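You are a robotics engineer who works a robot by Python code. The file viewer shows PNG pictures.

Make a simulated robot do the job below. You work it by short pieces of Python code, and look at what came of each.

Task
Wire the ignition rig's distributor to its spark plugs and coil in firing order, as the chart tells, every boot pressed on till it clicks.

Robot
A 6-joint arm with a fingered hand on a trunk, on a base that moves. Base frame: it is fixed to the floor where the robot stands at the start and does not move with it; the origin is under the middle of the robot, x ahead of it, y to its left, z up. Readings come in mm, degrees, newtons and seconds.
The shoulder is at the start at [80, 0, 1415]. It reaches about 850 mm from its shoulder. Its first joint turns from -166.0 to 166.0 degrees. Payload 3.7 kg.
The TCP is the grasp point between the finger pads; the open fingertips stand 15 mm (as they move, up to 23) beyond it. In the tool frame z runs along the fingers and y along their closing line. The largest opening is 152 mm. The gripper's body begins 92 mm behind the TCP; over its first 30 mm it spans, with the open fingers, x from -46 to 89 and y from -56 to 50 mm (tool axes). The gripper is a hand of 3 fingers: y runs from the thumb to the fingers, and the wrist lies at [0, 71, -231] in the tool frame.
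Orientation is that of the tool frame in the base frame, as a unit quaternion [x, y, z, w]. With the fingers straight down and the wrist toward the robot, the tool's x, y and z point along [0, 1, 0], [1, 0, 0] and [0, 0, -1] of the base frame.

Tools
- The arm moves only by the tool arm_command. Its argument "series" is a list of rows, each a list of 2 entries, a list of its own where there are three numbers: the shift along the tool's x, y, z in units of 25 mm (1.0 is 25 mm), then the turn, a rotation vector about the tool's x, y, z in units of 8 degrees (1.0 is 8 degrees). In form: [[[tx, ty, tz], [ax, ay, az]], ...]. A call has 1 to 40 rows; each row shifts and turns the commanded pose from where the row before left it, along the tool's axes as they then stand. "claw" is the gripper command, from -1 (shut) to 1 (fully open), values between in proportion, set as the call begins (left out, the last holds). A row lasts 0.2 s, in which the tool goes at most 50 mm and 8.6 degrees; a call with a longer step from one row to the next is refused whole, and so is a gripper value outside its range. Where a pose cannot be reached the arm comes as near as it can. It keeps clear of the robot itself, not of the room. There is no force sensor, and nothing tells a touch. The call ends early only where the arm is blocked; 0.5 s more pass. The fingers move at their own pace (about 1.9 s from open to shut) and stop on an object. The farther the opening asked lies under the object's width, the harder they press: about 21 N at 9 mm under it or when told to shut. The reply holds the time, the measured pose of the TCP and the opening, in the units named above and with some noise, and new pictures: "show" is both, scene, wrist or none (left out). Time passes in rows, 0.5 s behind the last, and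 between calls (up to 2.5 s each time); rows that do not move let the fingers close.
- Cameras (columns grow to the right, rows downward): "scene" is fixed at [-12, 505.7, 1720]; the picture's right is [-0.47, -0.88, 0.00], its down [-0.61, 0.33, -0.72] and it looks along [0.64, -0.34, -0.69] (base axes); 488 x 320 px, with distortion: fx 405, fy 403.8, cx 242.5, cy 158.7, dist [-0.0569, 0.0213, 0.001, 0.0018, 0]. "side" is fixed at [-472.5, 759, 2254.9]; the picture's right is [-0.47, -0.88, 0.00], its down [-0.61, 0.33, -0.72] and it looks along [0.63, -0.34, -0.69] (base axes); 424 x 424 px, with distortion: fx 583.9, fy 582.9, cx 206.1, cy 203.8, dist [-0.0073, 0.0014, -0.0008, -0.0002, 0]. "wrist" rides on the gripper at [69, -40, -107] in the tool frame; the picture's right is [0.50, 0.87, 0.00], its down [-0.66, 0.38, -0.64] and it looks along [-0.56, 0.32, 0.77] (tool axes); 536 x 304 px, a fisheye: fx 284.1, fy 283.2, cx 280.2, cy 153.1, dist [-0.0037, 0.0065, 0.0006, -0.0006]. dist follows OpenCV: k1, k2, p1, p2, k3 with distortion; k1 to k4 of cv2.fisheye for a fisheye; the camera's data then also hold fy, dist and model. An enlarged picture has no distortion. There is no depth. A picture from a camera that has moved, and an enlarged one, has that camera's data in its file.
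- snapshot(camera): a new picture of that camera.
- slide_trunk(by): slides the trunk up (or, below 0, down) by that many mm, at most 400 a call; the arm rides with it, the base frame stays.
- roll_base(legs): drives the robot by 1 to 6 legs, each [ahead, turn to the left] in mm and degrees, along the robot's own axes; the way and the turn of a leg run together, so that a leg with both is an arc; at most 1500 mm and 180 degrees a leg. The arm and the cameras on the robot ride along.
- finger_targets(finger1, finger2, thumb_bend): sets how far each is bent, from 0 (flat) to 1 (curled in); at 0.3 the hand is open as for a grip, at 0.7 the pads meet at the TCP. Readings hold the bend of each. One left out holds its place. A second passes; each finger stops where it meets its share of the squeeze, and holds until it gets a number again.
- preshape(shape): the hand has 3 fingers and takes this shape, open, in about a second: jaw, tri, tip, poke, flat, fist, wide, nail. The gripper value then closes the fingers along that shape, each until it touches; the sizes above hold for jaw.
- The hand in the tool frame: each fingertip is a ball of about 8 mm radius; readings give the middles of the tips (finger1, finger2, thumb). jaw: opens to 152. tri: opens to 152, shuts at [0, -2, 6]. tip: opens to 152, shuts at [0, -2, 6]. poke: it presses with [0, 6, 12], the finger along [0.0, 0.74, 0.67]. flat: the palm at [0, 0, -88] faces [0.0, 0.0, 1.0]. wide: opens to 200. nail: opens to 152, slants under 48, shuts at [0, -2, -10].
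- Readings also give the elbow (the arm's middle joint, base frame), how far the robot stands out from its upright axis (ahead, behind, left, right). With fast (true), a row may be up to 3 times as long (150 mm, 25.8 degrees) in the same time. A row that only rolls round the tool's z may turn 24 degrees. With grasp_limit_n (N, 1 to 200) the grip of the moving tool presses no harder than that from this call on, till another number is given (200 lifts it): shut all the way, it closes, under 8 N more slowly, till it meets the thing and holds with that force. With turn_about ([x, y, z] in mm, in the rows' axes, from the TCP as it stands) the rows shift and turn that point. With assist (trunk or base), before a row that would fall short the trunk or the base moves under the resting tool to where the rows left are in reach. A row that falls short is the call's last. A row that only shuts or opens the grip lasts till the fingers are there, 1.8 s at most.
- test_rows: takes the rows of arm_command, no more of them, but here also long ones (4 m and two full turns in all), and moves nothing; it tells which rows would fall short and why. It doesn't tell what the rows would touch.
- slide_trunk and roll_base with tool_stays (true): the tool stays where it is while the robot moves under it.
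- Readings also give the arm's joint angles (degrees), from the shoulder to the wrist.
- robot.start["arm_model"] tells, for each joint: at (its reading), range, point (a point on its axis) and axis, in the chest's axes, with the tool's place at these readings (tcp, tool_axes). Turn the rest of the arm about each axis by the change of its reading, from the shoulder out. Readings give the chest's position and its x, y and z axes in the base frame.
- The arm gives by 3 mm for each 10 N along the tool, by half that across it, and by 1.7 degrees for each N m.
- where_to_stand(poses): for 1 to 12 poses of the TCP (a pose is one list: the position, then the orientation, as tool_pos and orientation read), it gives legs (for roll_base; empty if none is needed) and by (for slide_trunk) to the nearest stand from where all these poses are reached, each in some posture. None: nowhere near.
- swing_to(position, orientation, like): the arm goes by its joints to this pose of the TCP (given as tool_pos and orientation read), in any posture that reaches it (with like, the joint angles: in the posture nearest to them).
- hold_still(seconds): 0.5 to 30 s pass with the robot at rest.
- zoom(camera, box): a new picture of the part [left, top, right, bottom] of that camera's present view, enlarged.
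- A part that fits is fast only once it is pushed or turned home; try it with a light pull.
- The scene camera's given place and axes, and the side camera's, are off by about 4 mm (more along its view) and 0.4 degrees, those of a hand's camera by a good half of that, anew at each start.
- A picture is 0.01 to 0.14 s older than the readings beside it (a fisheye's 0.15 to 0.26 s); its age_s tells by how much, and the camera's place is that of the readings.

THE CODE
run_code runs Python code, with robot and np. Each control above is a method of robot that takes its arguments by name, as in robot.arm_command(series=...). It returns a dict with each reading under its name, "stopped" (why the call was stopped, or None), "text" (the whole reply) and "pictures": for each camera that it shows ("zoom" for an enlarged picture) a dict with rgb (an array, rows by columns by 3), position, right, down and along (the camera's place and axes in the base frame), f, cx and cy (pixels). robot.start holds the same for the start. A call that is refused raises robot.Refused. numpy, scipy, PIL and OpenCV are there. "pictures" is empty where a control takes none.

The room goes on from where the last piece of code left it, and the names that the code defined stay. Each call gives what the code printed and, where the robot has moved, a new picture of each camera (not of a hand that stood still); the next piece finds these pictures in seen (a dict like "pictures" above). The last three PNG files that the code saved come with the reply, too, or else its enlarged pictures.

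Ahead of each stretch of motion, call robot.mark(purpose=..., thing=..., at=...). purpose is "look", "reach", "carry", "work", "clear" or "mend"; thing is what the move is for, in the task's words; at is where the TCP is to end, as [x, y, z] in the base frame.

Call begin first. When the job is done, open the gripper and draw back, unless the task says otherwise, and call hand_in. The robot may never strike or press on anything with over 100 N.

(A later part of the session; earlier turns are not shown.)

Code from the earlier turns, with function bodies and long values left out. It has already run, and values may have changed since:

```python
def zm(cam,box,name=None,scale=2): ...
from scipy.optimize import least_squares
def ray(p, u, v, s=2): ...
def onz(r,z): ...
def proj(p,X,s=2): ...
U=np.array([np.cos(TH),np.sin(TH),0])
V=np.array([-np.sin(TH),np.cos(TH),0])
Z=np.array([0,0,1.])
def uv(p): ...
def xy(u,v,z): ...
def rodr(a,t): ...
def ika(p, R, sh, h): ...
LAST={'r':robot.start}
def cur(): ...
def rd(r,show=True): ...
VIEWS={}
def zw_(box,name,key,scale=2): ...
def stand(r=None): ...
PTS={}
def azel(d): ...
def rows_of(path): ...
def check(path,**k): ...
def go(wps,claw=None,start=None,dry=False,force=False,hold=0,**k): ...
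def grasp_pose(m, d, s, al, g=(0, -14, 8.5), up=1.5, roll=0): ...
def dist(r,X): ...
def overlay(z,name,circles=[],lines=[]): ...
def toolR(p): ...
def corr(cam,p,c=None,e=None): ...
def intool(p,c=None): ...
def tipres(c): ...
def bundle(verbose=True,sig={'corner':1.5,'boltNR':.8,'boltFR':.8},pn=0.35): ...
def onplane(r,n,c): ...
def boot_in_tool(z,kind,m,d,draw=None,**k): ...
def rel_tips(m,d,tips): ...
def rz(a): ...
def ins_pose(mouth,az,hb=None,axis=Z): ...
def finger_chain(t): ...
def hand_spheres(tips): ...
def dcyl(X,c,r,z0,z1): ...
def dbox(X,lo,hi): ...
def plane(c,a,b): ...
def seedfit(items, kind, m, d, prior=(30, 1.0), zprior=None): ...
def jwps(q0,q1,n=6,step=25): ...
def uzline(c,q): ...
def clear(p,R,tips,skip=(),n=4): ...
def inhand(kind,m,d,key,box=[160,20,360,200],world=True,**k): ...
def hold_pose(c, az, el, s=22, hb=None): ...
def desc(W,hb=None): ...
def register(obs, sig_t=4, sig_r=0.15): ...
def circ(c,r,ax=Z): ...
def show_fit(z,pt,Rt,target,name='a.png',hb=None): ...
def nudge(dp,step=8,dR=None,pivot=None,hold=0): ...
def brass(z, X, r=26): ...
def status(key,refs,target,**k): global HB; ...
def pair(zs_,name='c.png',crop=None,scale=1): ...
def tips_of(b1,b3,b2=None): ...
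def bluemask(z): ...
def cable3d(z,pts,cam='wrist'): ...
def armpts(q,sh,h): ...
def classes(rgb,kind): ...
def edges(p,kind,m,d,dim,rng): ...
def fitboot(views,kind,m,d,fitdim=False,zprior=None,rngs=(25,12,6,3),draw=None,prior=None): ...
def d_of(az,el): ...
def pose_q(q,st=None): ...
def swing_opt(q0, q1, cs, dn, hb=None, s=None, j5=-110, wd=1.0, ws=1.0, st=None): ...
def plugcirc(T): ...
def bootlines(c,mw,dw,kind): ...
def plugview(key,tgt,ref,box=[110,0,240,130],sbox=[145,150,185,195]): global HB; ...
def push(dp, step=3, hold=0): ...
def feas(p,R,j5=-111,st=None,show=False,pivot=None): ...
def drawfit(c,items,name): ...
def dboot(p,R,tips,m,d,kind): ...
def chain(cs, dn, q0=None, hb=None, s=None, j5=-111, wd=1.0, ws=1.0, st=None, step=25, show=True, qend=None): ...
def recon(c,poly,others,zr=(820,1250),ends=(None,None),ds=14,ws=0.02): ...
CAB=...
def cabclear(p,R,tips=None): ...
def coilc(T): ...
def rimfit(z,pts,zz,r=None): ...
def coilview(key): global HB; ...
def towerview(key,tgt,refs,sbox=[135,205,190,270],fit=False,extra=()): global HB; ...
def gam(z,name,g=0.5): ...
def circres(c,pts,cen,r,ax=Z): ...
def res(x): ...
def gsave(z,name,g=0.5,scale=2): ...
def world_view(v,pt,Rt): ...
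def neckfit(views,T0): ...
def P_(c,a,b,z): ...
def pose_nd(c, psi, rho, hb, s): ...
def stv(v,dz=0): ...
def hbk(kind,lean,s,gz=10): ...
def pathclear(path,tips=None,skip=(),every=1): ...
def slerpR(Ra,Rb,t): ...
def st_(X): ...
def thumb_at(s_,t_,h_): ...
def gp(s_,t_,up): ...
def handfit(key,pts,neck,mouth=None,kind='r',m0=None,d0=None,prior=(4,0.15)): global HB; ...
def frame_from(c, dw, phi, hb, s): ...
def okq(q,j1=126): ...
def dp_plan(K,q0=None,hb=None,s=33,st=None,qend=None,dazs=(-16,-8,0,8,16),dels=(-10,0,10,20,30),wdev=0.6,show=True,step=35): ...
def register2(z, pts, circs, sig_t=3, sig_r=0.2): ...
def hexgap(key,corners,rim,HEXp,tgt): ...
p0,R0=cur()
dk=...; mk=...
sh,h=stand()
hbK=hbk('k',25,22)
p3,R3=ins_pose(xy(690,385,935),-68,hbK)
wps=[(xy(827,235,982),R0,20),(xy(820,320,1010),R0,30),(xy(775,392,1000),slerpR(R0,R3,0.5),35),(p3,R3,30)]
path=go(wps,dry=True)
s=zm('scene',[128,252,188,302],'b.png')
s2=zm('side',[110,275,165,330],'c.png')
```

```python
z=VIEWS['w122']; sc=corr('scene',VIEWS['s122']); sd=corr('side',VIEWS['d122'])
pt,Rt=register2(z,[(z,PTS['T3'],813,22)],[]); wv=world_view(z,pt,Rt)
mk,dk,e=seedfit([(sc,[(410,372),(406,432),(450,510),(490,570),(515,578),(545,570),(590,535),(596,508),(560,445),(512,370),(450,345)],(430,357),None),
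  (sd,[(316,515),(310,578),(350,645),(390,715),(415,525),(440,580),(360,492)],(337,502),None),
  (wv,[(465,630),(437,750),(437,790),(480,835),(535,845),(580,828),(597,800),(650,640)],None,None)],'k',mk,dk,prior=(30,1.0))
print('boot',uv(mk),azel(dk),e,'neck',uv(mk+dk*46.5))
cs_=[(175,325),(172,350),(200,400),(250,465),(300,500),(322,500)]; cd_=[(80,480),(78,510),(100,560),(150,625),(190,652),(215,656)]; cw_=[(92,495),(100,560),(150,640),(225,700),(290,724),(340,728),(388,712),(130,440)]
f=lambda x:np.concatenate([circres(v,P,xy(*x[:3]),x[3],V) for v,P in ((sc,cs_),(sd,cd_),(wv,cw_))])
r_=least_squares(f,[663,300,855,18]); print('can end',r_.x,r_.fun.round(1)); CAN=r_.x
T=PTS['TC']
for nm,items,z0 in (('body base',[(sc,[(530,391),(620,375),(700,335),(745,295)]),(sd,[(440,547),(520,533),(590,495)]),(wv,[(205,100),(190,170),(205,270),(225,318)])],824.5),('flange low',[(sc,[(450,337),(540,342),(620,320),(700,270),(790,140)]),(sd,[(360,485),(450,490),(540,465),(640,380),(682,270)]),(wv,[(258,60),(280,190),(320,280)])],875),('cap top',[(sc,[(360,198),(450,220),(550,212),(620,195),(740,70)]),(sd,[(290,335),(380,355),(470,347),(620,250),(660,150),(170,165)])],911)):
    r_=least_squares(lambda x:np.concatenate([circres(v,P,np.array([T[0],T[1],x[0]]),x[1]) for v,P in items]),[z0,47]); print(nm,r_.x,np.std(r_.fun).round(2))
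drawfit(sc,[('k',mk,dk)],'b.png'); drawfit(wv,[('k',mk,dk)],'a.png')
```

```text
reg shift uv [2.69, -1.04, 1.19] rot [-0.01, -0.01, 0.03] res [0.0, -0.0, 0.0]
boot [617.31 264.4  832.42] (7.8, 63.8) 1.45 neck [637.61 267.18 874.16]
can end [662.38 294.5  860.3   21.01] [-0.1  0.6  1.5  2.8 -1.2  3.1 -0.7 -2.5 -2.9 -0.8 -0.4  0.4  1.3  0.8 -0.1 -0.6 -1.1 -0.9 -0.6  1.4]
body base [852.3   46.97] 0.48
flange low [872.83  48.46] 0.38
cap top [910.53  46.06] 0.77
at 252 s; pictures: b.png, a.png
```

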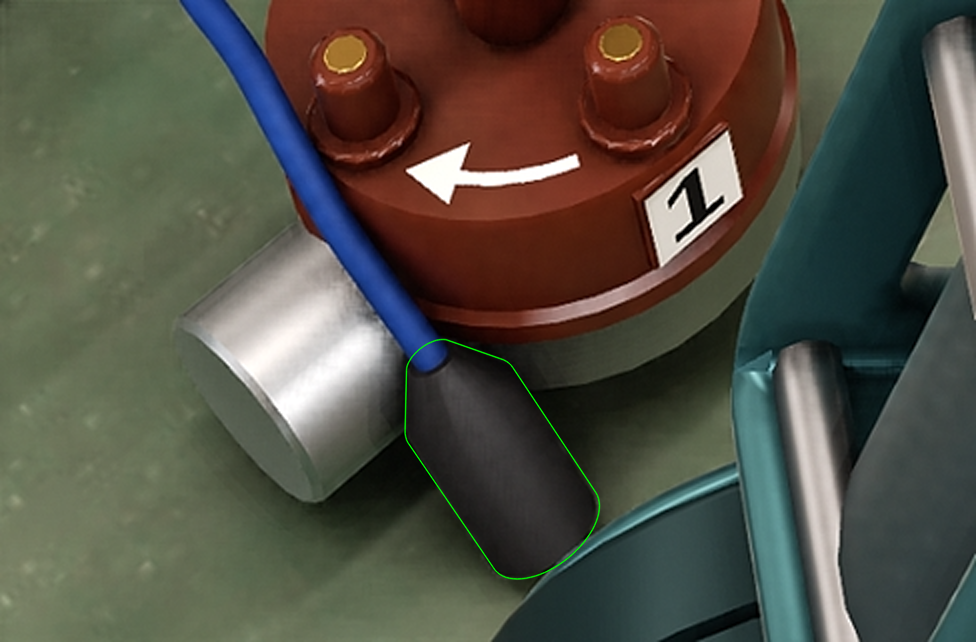

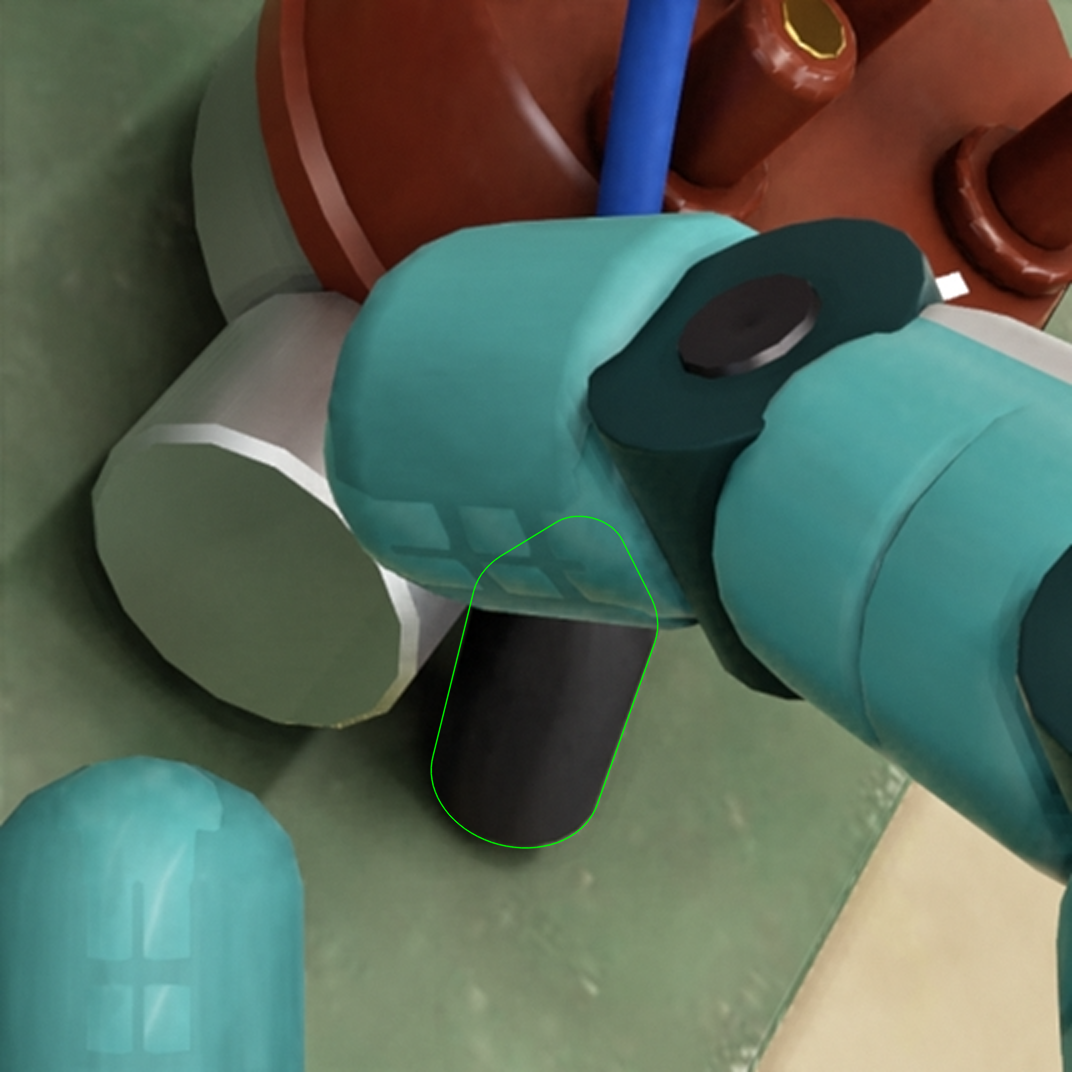

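```python
sc=corr('scene',VIEWS['s121']); sd=corr('side',VIEWS['d121']); wv1=world_view(VIEWS['w121'],pt,Rt)
pd=[(404,98),(392,80),(376,75),(370,100),(358,145),(348,190),(330,222),(315,262),(298,287),(277,294),(258,280),(254,252),(268,229),(295,223),(335,230),(362,255),(385,295),(405,327),(428,352),(448,388),(475,430),(500,472),(523,510)]
CAB['d']=recon(sc,pd,[(sd,0.7),(wv1,1.0)],ends=(991,874),ws=0.008,ds=10)
print(uv(CAB['d'])[::3].round(0).tolist())
overlay(wv1,'a.png',[],[CAB['d']]); overlay(sd,'b.png',[],[CAB['d']])
```

```text
length 509
[[833.0, 177.0, 992.0], [828.0, 187.0, 1020.0], [802.0, 209.0, 1042.0], [785.0, 225.0, 1044.0], [770.0, 240.0, 1046.0], [755.0, 254.0, 1046.0], [745.0, 268.0, 1046.0], [734.0, 283.0, 1046.0], [719.0, 298.0, 1052.0], [709.0, 313.0, 1058.0], [712.0, 323.0, 1064.0], [728.0, 320.0, 1066.0], [747.0, 307.0, 1057.0], [749.0, 293.0, 1052.0], [741.0, 282.0, 1048.0], [729.0, 276.0, 1043.0], [724.0, 272.0, 1026.0], [715.0, 272.0, 1014.0], [708.0, 272.0, 998.0], [702.0, 270.0, 980.0], [696.0, 267.0, 962.0], [687.0, 267.0, 946.0], [678.0, 267.0, 932.0], [667.0, 267.0, 920.0], [657.0, 268.0, 906.0], [649.0, 267.0, 888.0], [639.0, 268.0, 874.0]]
at 252 s; pictures: a.png, b.png
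```

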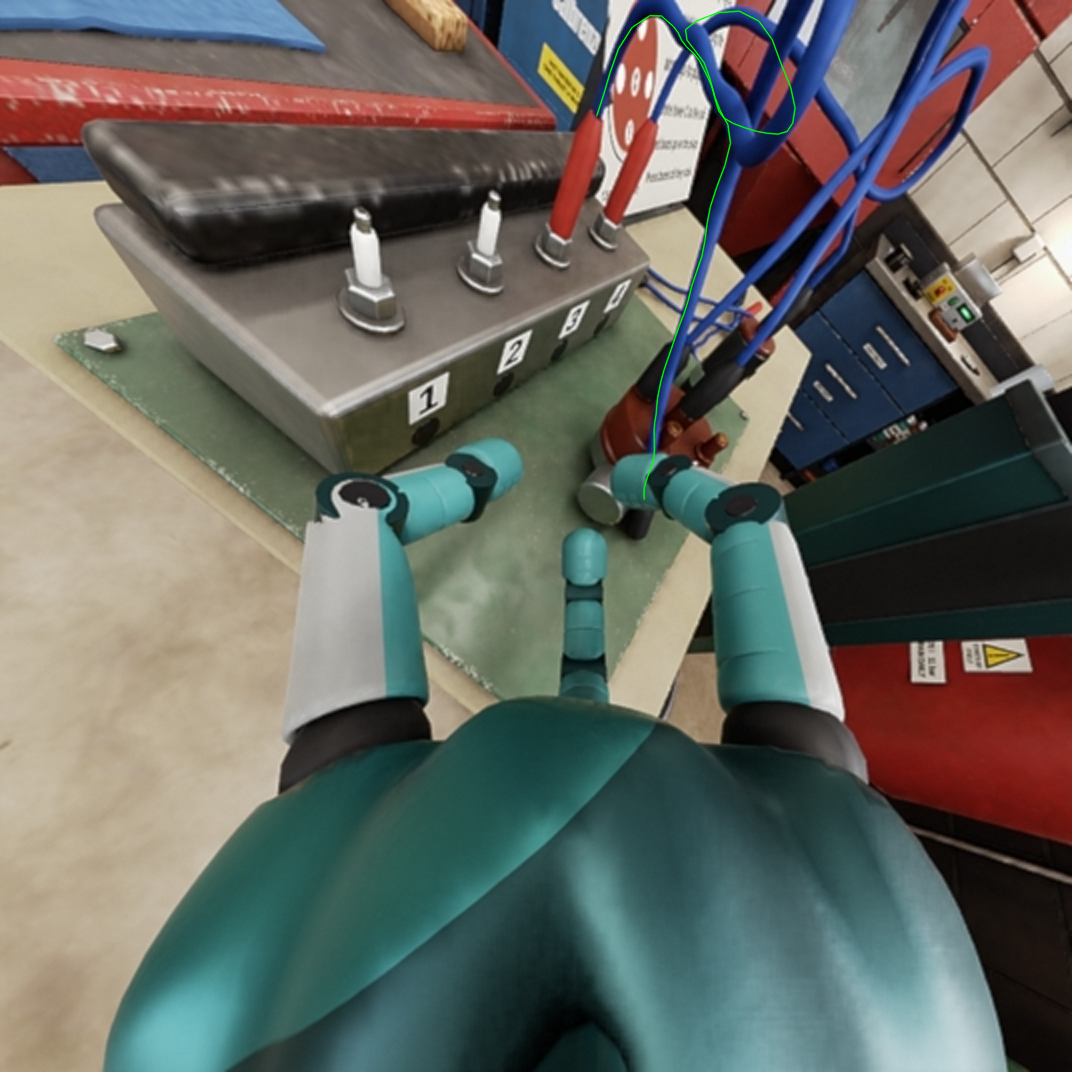

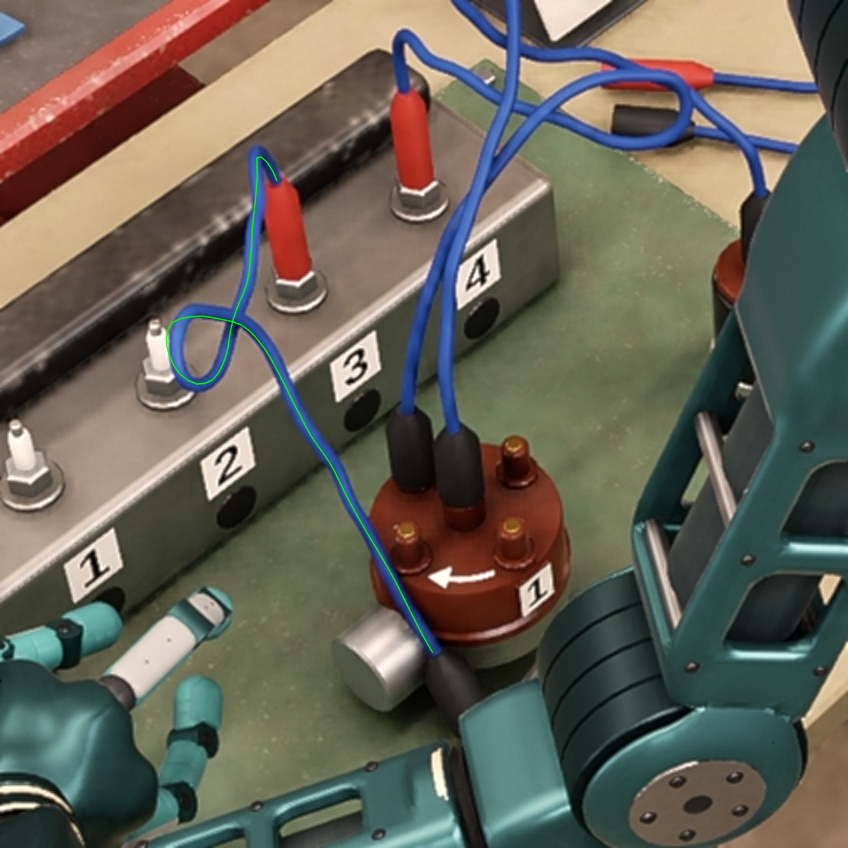

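```python
_clear0=clear
def clear(p,R,tips,skip=(),n=4):
    o=_clear0(p,R,tips,skip,30); X,r=hand_spheres(tips); q=uv(p+X@R.T)
    dr_=np.hypot(q[:,0]-663,q[:,2]-860)-20.5; dv=np.maximum(q[:,1]-296,260-q[:,1])
    o['vac']=round(float((np.where((dr_>0)&(dv>0),np.hypot(dr_,dv),np.maximum(dr_,dv))-r).min()),1)
    return dict(sorted(o.items(),key=lambda t:t[1])[:n])
def tips3(b1,b2,bt): return [tips_of(b1,bt)[0],tips_of(b2,bt)[1],tips_of(b1,bt)[2]]
def Rhand(psi,pitch,roll=0):
    zt=d_of(psi,-pitch); xt=d_of(psi,90-pitch); R=np.stack([xt,np.cross(zt,xt),zt],1); return rodr(zt,np.radians(roll))@R
Xc=xy(697,267.5,964); tp=tips3(0.70,0.61,0.55)
for psi,pitch,roll in ((-80,20,0),(-80,20,-8),(-75,15,-8),(-70,15,-5),(-85,15,-10)):
    R=Rhand(psi,pitch,roll); p=Xc-R@np.array([0,-14,3.])
    print(psi,pitch,roll,[q.round().tolist() for q in ika(p,R,sh,h) if q[4]<0],azel(R[:,0]),clear(p,R,tp,n=3),cabclear(p,R,tp),'cam',uv(p+R@np.array([76,-44,-115.])).round())
```

```text
-80 20 0 [[50.0, 8.0, 69.0, -77.0, -77.0, -157.0]] (-80.0, 70.0) {'T3': 2.3, 'cap': 19.8, 'TC': 22.2} {'e': 31, 'b': 29, 'd': 0} cam [ 712.  356. 1076.]
-80 20 -8 [[51.0, 7.0, 73.0, -71.0, -76.0, -167.0]] (-57.7, 68.5) {'T3': 3.8, 'TC': 22.9, 'cap': 23.4} {'e': 31, 'b': 29, 'd': 4} cam [ 722.  360. 1071.]
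-75 15 -8 [[49.0, 5.0, 71.0, -77.0, -73.0, -167.0]] (-46.5, 73.0) {'T3': 1.3, 'cap': 21.2, 'TC': 22.4} {'e': 30, 'b': 28, 'd': 4} cam [ 711.  370. 1063.]
-70 15 -5 [[49.0, 2.0, 74.0, -79.0, -69.0, -165.0]] (-51.3, 74.2) {'T3': -0.6, 'cap': 18.7, 'TC': 20.8} {'e': 28, 'b': 27, 'd': 2} cam [ 699.  369. 1065.]
-85 15 -10 [[51.0, 13.0, 61.0, -74.0, -80.0, -164.0]] (-50.7, 72.0) {'T3': 4.6, 'cap': 23.7, 'TC': 24.8} {'e': 33, 'b': 31, 'd': 5} cam [ 731.  367. 1062.]
at 252 s; pictures: none, as the robot has not moved
```

```python
Xc=xy(700,269,974); Rp=Rhand(-82,18,-8); pp=Xc-Rp@np.array([0,-15,3.])
wps=[(pp+V*55-U*4,Rp,25),(pp,Rp,14)]
path=go(wps,dry=True); print(pathclear(path,tips=tp))
robot.mark(purpose='mend',thing='lead 3 cable, to lift its black boot out of the nook',at=pp.tolist())
if path:
    go(wps[:1]); rd(robot.finger_targets(finger1=0.70,finger2=0.62,thumb_bend=0.54))
    z=zw_([140,0,400,220],'a.png','w123'); s=zm('scene',[100,210,190,300],'b.png'); VIEWS['s123']=s
```

```text
rows 7 nan 0 min [  35.    9.   60.  -73.  -84. -168.] max [  51.   17.   71.  -72.  -78. -155.] end [  51.    9.   71.  -73.  -78. -168.] maxstep 4.0
[('cab_d', (8, 7)), ('T3', (13.5, 7)), ('TC', (28.4, 7)), ('cab_b', (33, 7)), ('cap', (33.3, 7)), ('T4', (35.4, 7)), ('cab_e', (36, 7))]
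rows 3 nan 0 min [  35.   14.   60.  -73.  -84. -163.] max [  44.   17.   65.  -72.  -79. -155.] end [  44.   17.   60.  -72.  -84. -163.] maxstep 3.0
t 253.4 stop None pos [535.0, 534.0, 978.8] uv [683.13 323.59 978.8 ] q [44.0, 16.8, 0.0, 60.8, -72.0, -84.3, -163.3] bend [0.63, 0.63, 0.55] tips [[18.8, 10.7, 7.5], [-18.8, 10.9, 6.3], [-0.1, -36.7, 7.1]] w 36.8 chest [257.2, 268.7, 1465.3] base [256.8, 271.7, 111.7]
   err uv [2.15, -0.53, 1.89] rot(tool) [-0.48, 0.19, -0.08]
t 254.2 stop None pos [534.5, 534.1, 978.9] uv [682.69 323.85 978.9 ] q [44.0, 16.8, 0.0, 60.8, -72.0, -84.3, -163.3] bend [0.7, 0.62, 0.54] tips [[7.0, 4.2, 6.9], [-20.0, 12.4, 6.1], [-0.2, -38.0, 5.6]] w 28.3 chest [255.9, 269.1, 1465.0] base [256.8, 271.7, 111.7]
at 254 s; pictures: scene, wrist, side, a.png, b.png
```

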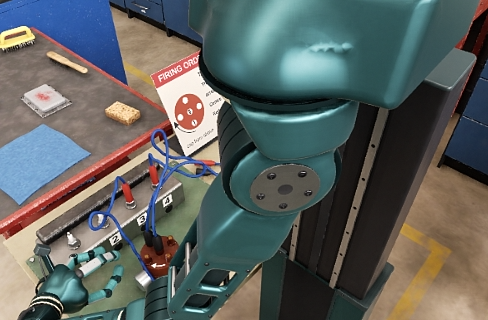

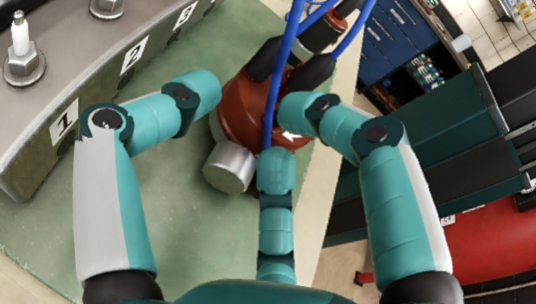

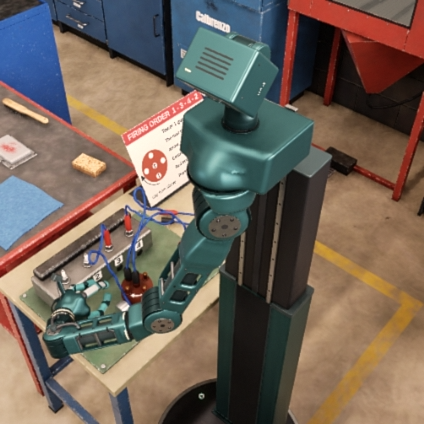

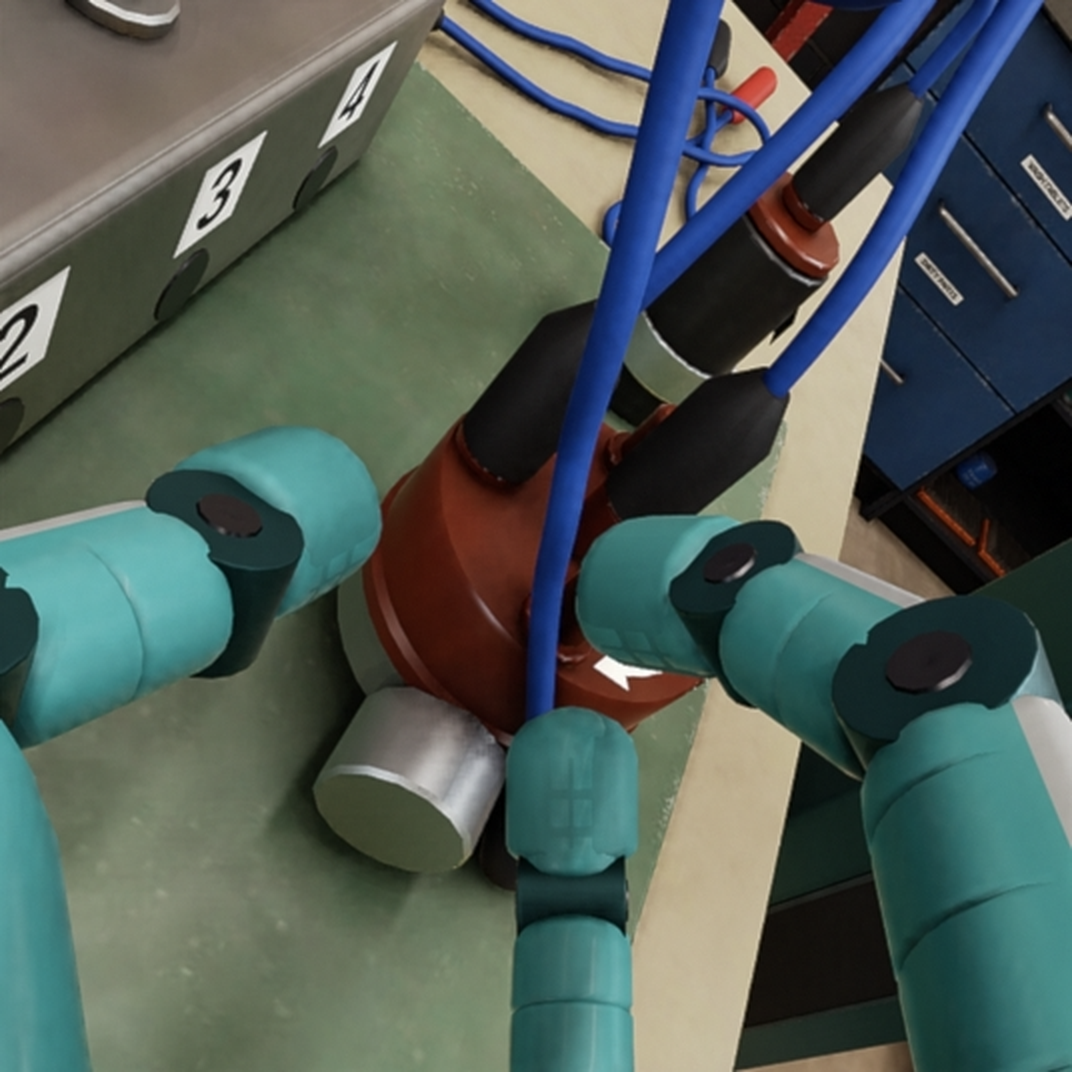

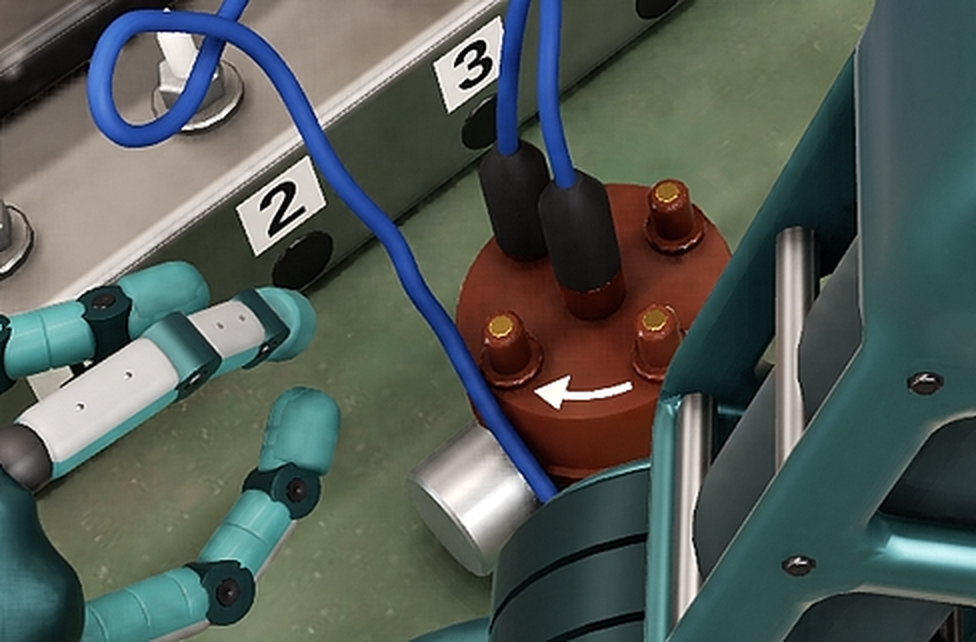

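```python
sc=corr('scene',VIEWS['s123']); wv=corr('wrist',VIEWS['w123'])
wl=np.array([(697,0),(668,130),(638,250),(608,350),(580,440),(558,540),(543,640),(540,710)],float)
def onpoly(P,q):
    best=1e9
    for a,b in zip(P[:-1],P[1:]):
        t=np.clip((q-a)@(b-a)/((b-a)@(b-a)),0,1); best=min(best,np.linalg.norm(a+t*(b-a)-q))
    return best
LEG=[]
for a,b in [(318,148),(345,185),(388,235),(412,282),(445,328),(475,385)]:
    zs=np.arange(880,1060,0.5); X=np.array([onz(ray(sc,a,b),z_) for z_ in zs]); e=[onpoly(wl,q) for q in proj(wv,X)]; i=int(np.argmin(e)); LEG.append(X[i]); print(uv(X[i]).round(1),round(e[i],1))
LEG=np.array(LEG); Xc=np.array([np.interp(974,LEG[::-1,2],LEG[::-1,k]) for k in range(3)]); print(uv(Xc))
pp=Xc-Rp@np.array([2,-13,2.]); print(clear(pp,Rp,LAST['r']['fingertips']),((LEG-pp)@Rp).round(0).tolist())
```

```text
[ 709.5  273.4 1006. ] 1.6
[703.1 271.7 991. ] 0.7
[693.9 267.5 968.5] 1.1
[685.7 268.3 951.5] 0.5
[675.9 266.7 933.5] 0.6
[664.2 268.  914. ] 0.7
[696.14 268.52 974.  ]
{'T3': 12.6, 'TC': 25.5, 'cap': 32.6, 'T4': 32.8} [[33.0, -23.0, -11.0], [18.0, -18.0, -5.0], [-3.0, -11.0, 4.0], [-21.0, -6.0, 8.0], [-39.0, 2.0, 14.0], [-60.0, 10.0, 17.0]]
at 254 s; pictures: none, as the robot has not moved
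```

```python
if go([(pp,Rp,14)]):
    rd(robot.finger_targets(thumb_bend=0.71))
    z=zw_([140,0,400,220],'a.png','w124'); s2=zm('side',[90,240,180,330],'c.png')
```

```text
rows 4 nan 0 min [  44.    9.   61.  -73.  -84. -168.] max [  50.   17.   71.  -72.  -79. -163.] end [  50.    9.   71.  -73.  -79. -168.] maxstep 3.0
t 255.5 stop None pos [551.7, 482.7, 975.8] uv [681.66 269.66 975.8 ] q [50.0, 8.7, 0.0, 72.1, -72.5, -79.0, -167.7] bend [0.7, 0.62, 0.54] tips [[7.0, 4.2, 6.9], [-20.0, 12.4, 6.1], [-0.2, -38.0, 5.6]] w 28.1 chest [256.6, 269.0, 1465.5] base [256.8, 271.7, 111.7]
   err uv [-1.19, 1.03, 1.34] rot(tool) [0.27, -0.09, 0.18]
t 256.5 stop None pos [551.8, 483.2, 975.8] uv [681.92 270.1  975.8 ] q [50.0, 8.7, 0.0, 72.0, -72.5, -79.0, -167.7] bend [0.7, 0.62, 0.69] tips [[7.0, 4.2, 6.9], [-21.6, 11.5, 7.0], [0.1, -13.7, 7.3]] w 3.3 chest [255.6, 268.7, 1465.7] base [256.8, 271.7, 111.7]
at 257 s; pictures: scene, wrist, side, a.png, c.png
```

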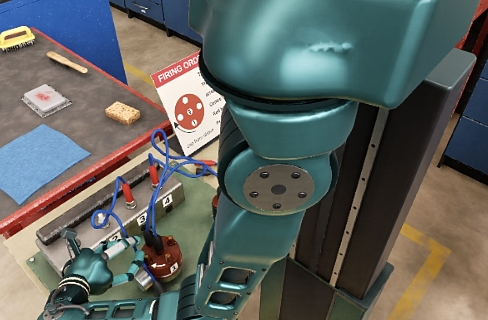

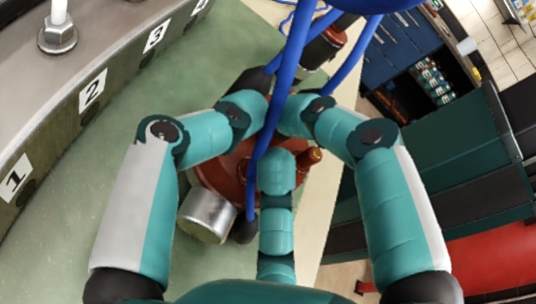

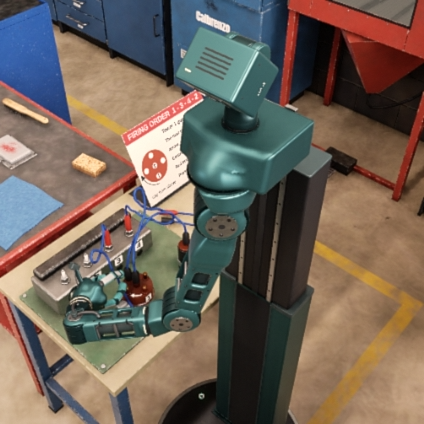

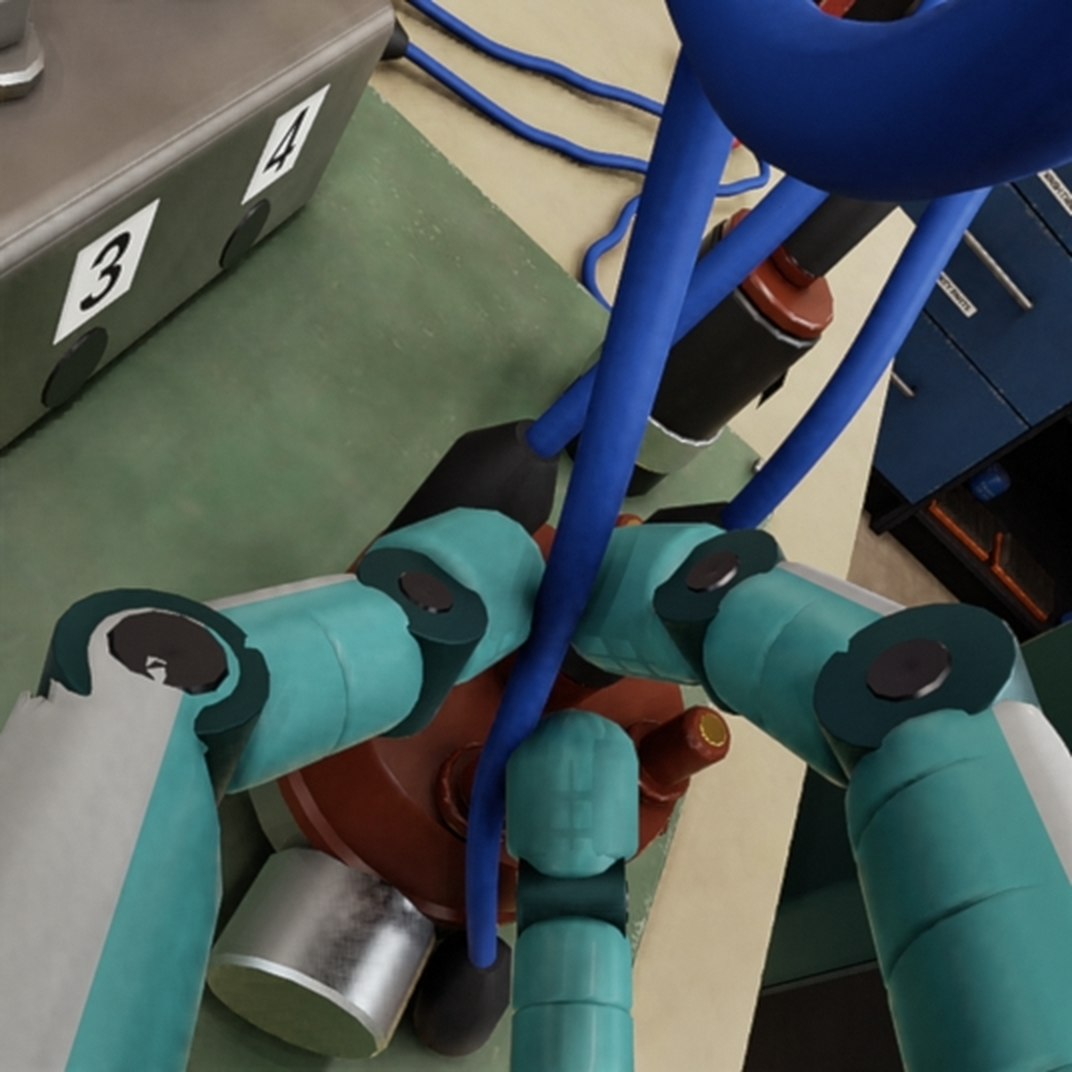

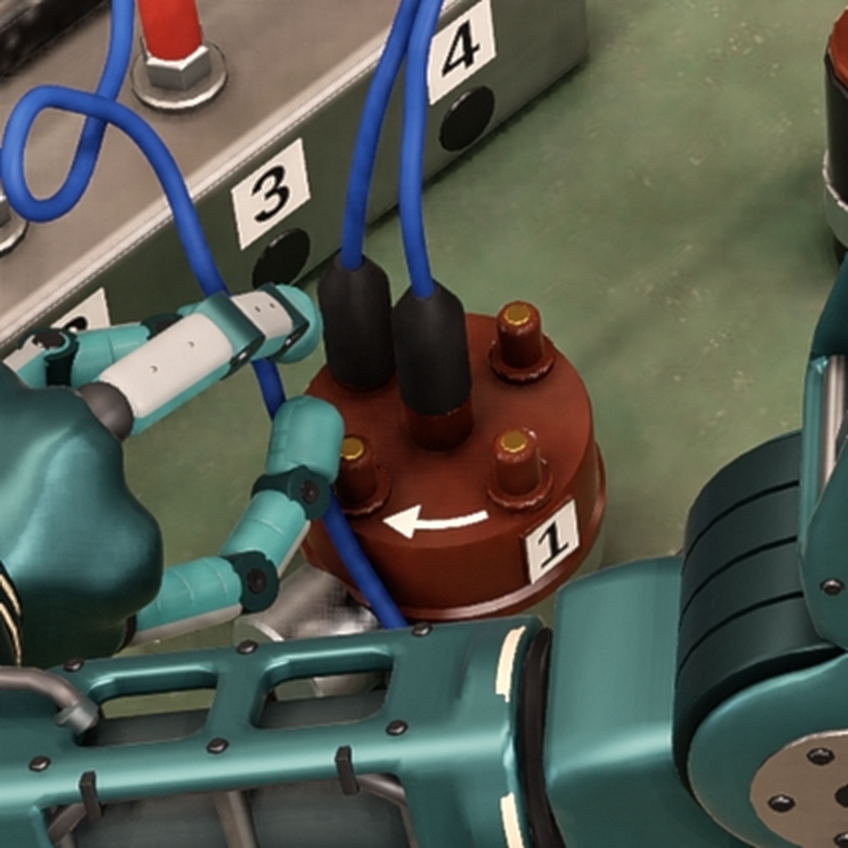

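```python
p,R=cur(); g=np.array([3,-4,1.]); X0=p+R@g; print(uv(X0))
R1=Rhand(-80,18,-3); R2=Rhand(-78,18,0)
wps=[(X0+xy(-22,12,16)-xy(0,0,0)-R1@g,R1,12),(X0+xy(-48,32,22)-xy(0,0,0)-R2@g,R2,12)]
robot.mark(purpose='mend',thing='black boot of lead 3 out of the nook',at=wps[-1][0].tolist())
if go(wps):
    z=zw_([140,60,400,304],'a.png','w125'); s2=zm('side',[90,240,180,340],'c.png'); s=zm('scene',[100,210,190,320],'b.png')
```

```text
[686.49 269.05 977.8 ]
rows 6 nan 0 min [  39.    4.   72.  -76.  -88. -167.] max [  50.    9.   80.  -73.  -79. -163.] end [  39.    4.   80.  -76.  -88. -163.] maxstep 2.0
t 258.3 stop None pos [494.8, 496.8, 995.5] uv [632.78 302.03 995.5 ] q [38.7, 4.5, 0.0, 79.6, -76.4, -88.7, -162.5] bend [0.69, 0.62, 0.7] tips [[8.0, 4.2, 7.4], [-21.6, 11.5, 7.0], [0.5, -12.1, 8.2]] w 3.5 chest [255.3, 268.8, 1465.6] base [256.8, 271.7, 111.7]
   err uv [-1.4, -0.02, -1.76] rot(tool) [-0.22, 0.08, 0.08]
at 259 s; pictures: scene, wrist, side, a.png, c.png, b.png
```

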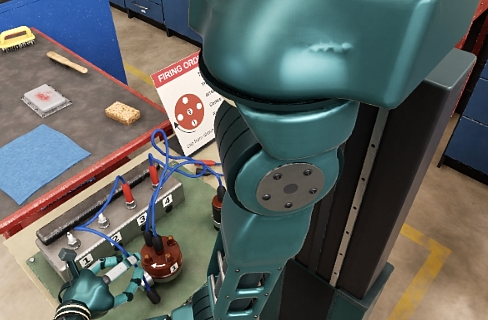

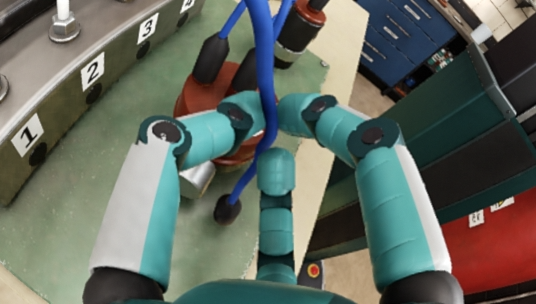

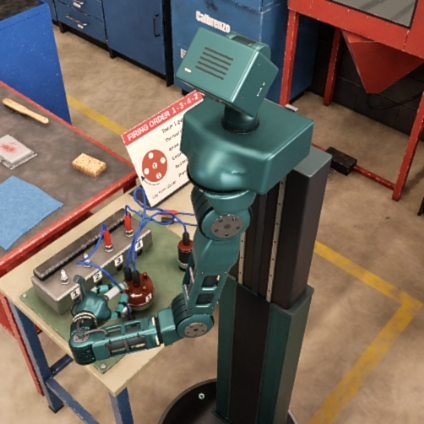

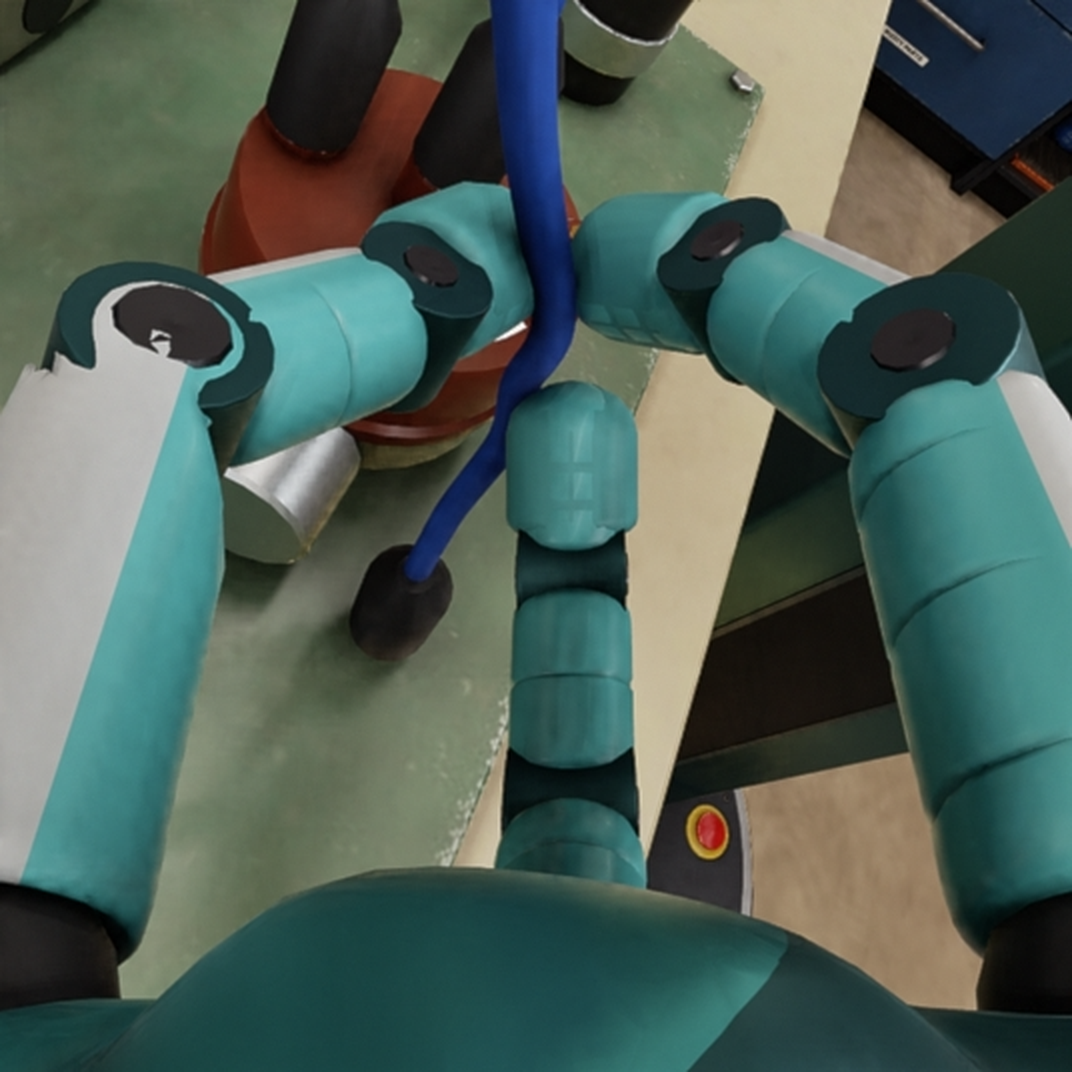

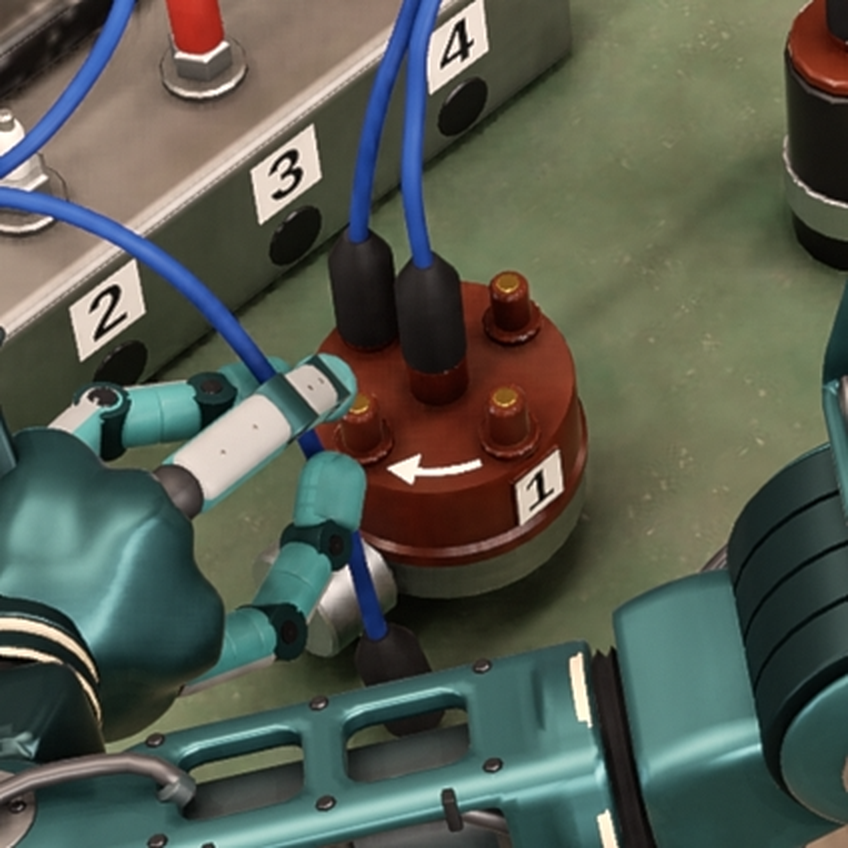

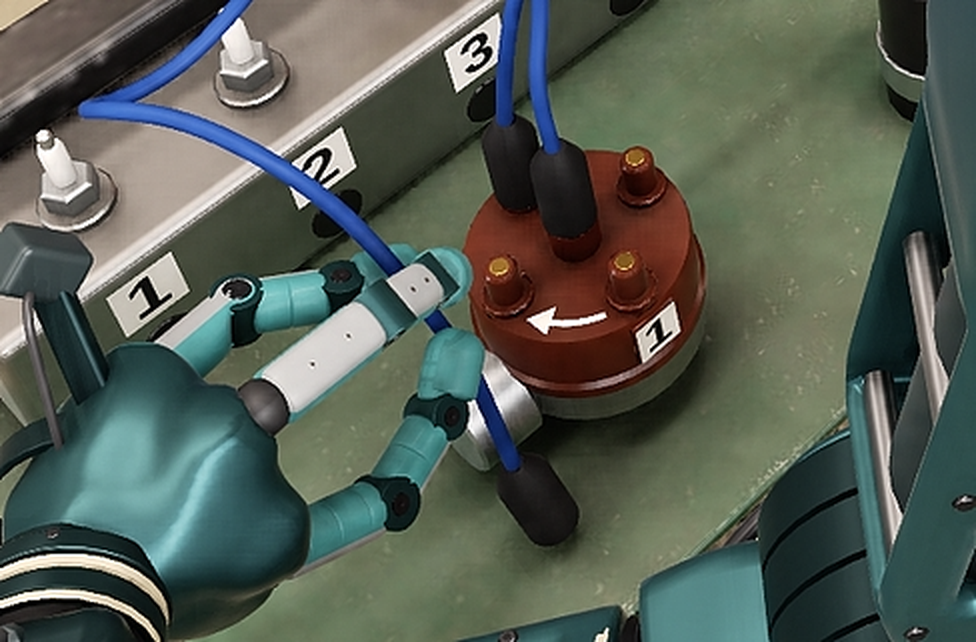

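```python
sc=corr('scene',s); wv=corr('wrist',VIEWS['w125'])
mk,dk,e=seedfit([(sc,[(500,468),(497,495),(525,535),(548,547),(572,535),(579,510),(548,462),(525,453)],(511,463),None),(wv,[(395,546),(368,568),(350,615),(358,648),(388,661),(418,648),(450,605),(452,570)],(417,573),None)],'k',xy(610,290,835),d_of(0,80),prior=(30,1.0))
print(uv(mk),azel(dk),e,uv(mk+dk*46.5))
drawfit(sc,[('k',mk,dk)],'b.png'); drawfit(wv,[('k',mk,dk)],'a.png')
s2=zm('side',[40,190,180,330],'c.png')
```

```text
[610.87 288.28 840.33] (36.6, 79.3) 1.02 [617.8  293.43 886.02]
at 259 s; pictures: b.png, a.png, c.png
```

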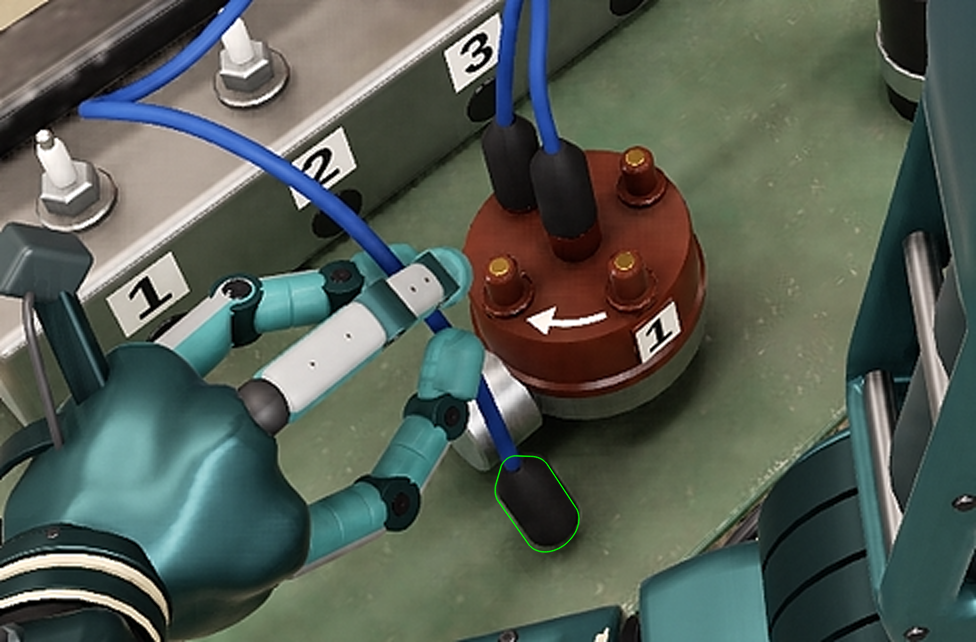

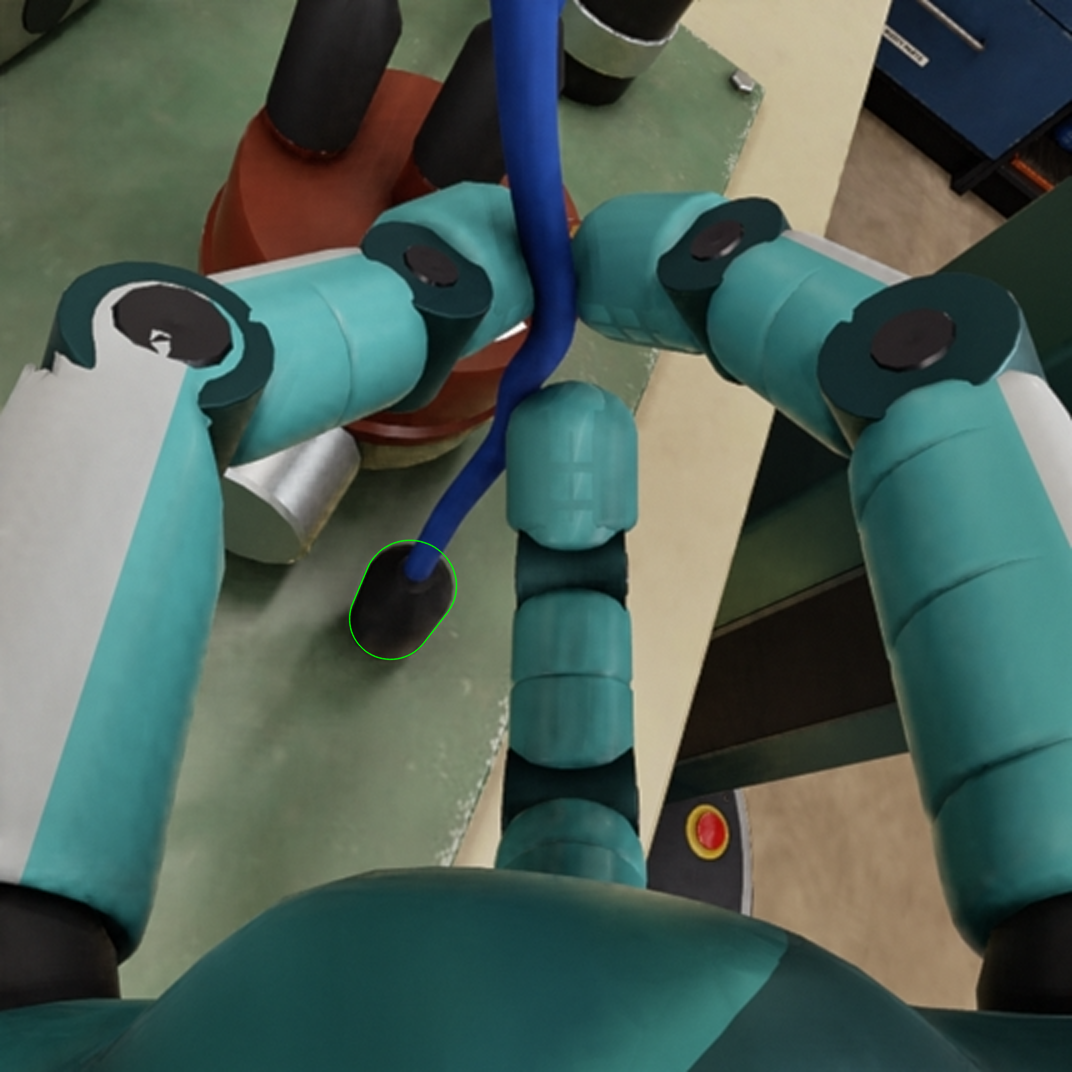

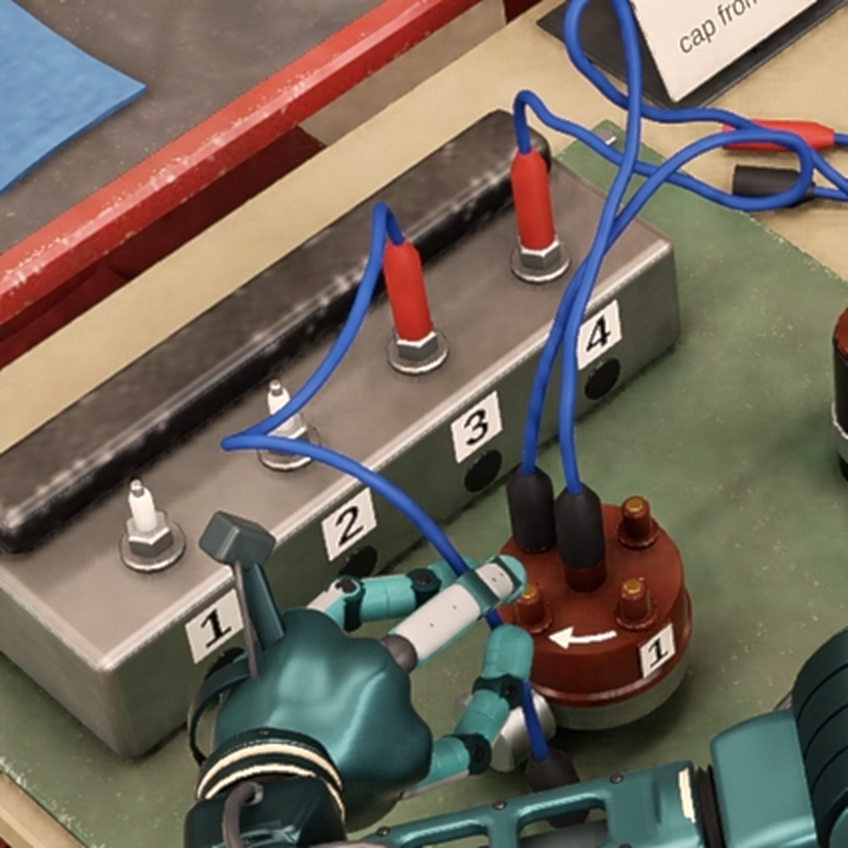

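```python
p,R=cur()
if go([(p-U*8+V*12-Z*17,R,8)]):
    rd(robot.finger_targets(finger1=0.688,thumb_bend=0.54))
    z=zw_([140,60,400,304],'a.png','w126'); s2=zm('side',[40,190,180,340],'c.png'); s=zm('scene',[100,210,190,320],'b.png')
```

```text
rows 3 nan 0 min [  36.    4.   73.  -76.  -90. -162.] max [  39.    6.   80.  -76.  -89. -158.] end [  36.    6.   73.  -76.  -90. -158.] maxstep 2.0
t 259.8 stop None pos [485.0, 508.5, 981.1] uv [627.47 316.34 981.1 ] q [36.3, 6.8, 0.0, 73.2, -76.3, -90.1, -157.9] bend [0.69, 0.62, 0.7] tips [[7.9, 4.3, 6.8], [-21.6, 11.5, 7.0], [0.1, -11.4, 6.8]] w 3.5 chest [255.2, 268.6, 1465.7] base [256.8, 271.7, 111.7]
   err uv [2.69, 2.31, 2.6] rot(tool) [-0.07, 0.18, 0.02]
t 261.0 stop None pos [485.4, 508.4, 980.3] uv [627.82 316.11 980.3 ] q [36.4, 6.7, 0.0, 73.2, -76.2, -90.0, -157.8] bend [0.68, 0.62, 0.54] tips [[9.4, 5.9, 6.6], [-19.8, 11.8, 6.2], [0.5, -38.6, 6.3]] w 30.5 chest [255.5, 268.7, 1465.6] base [256.8, 271.7, 111.7]
at 263 s; pictures: scene, wrist, side, a.png, c.png, b.png
```

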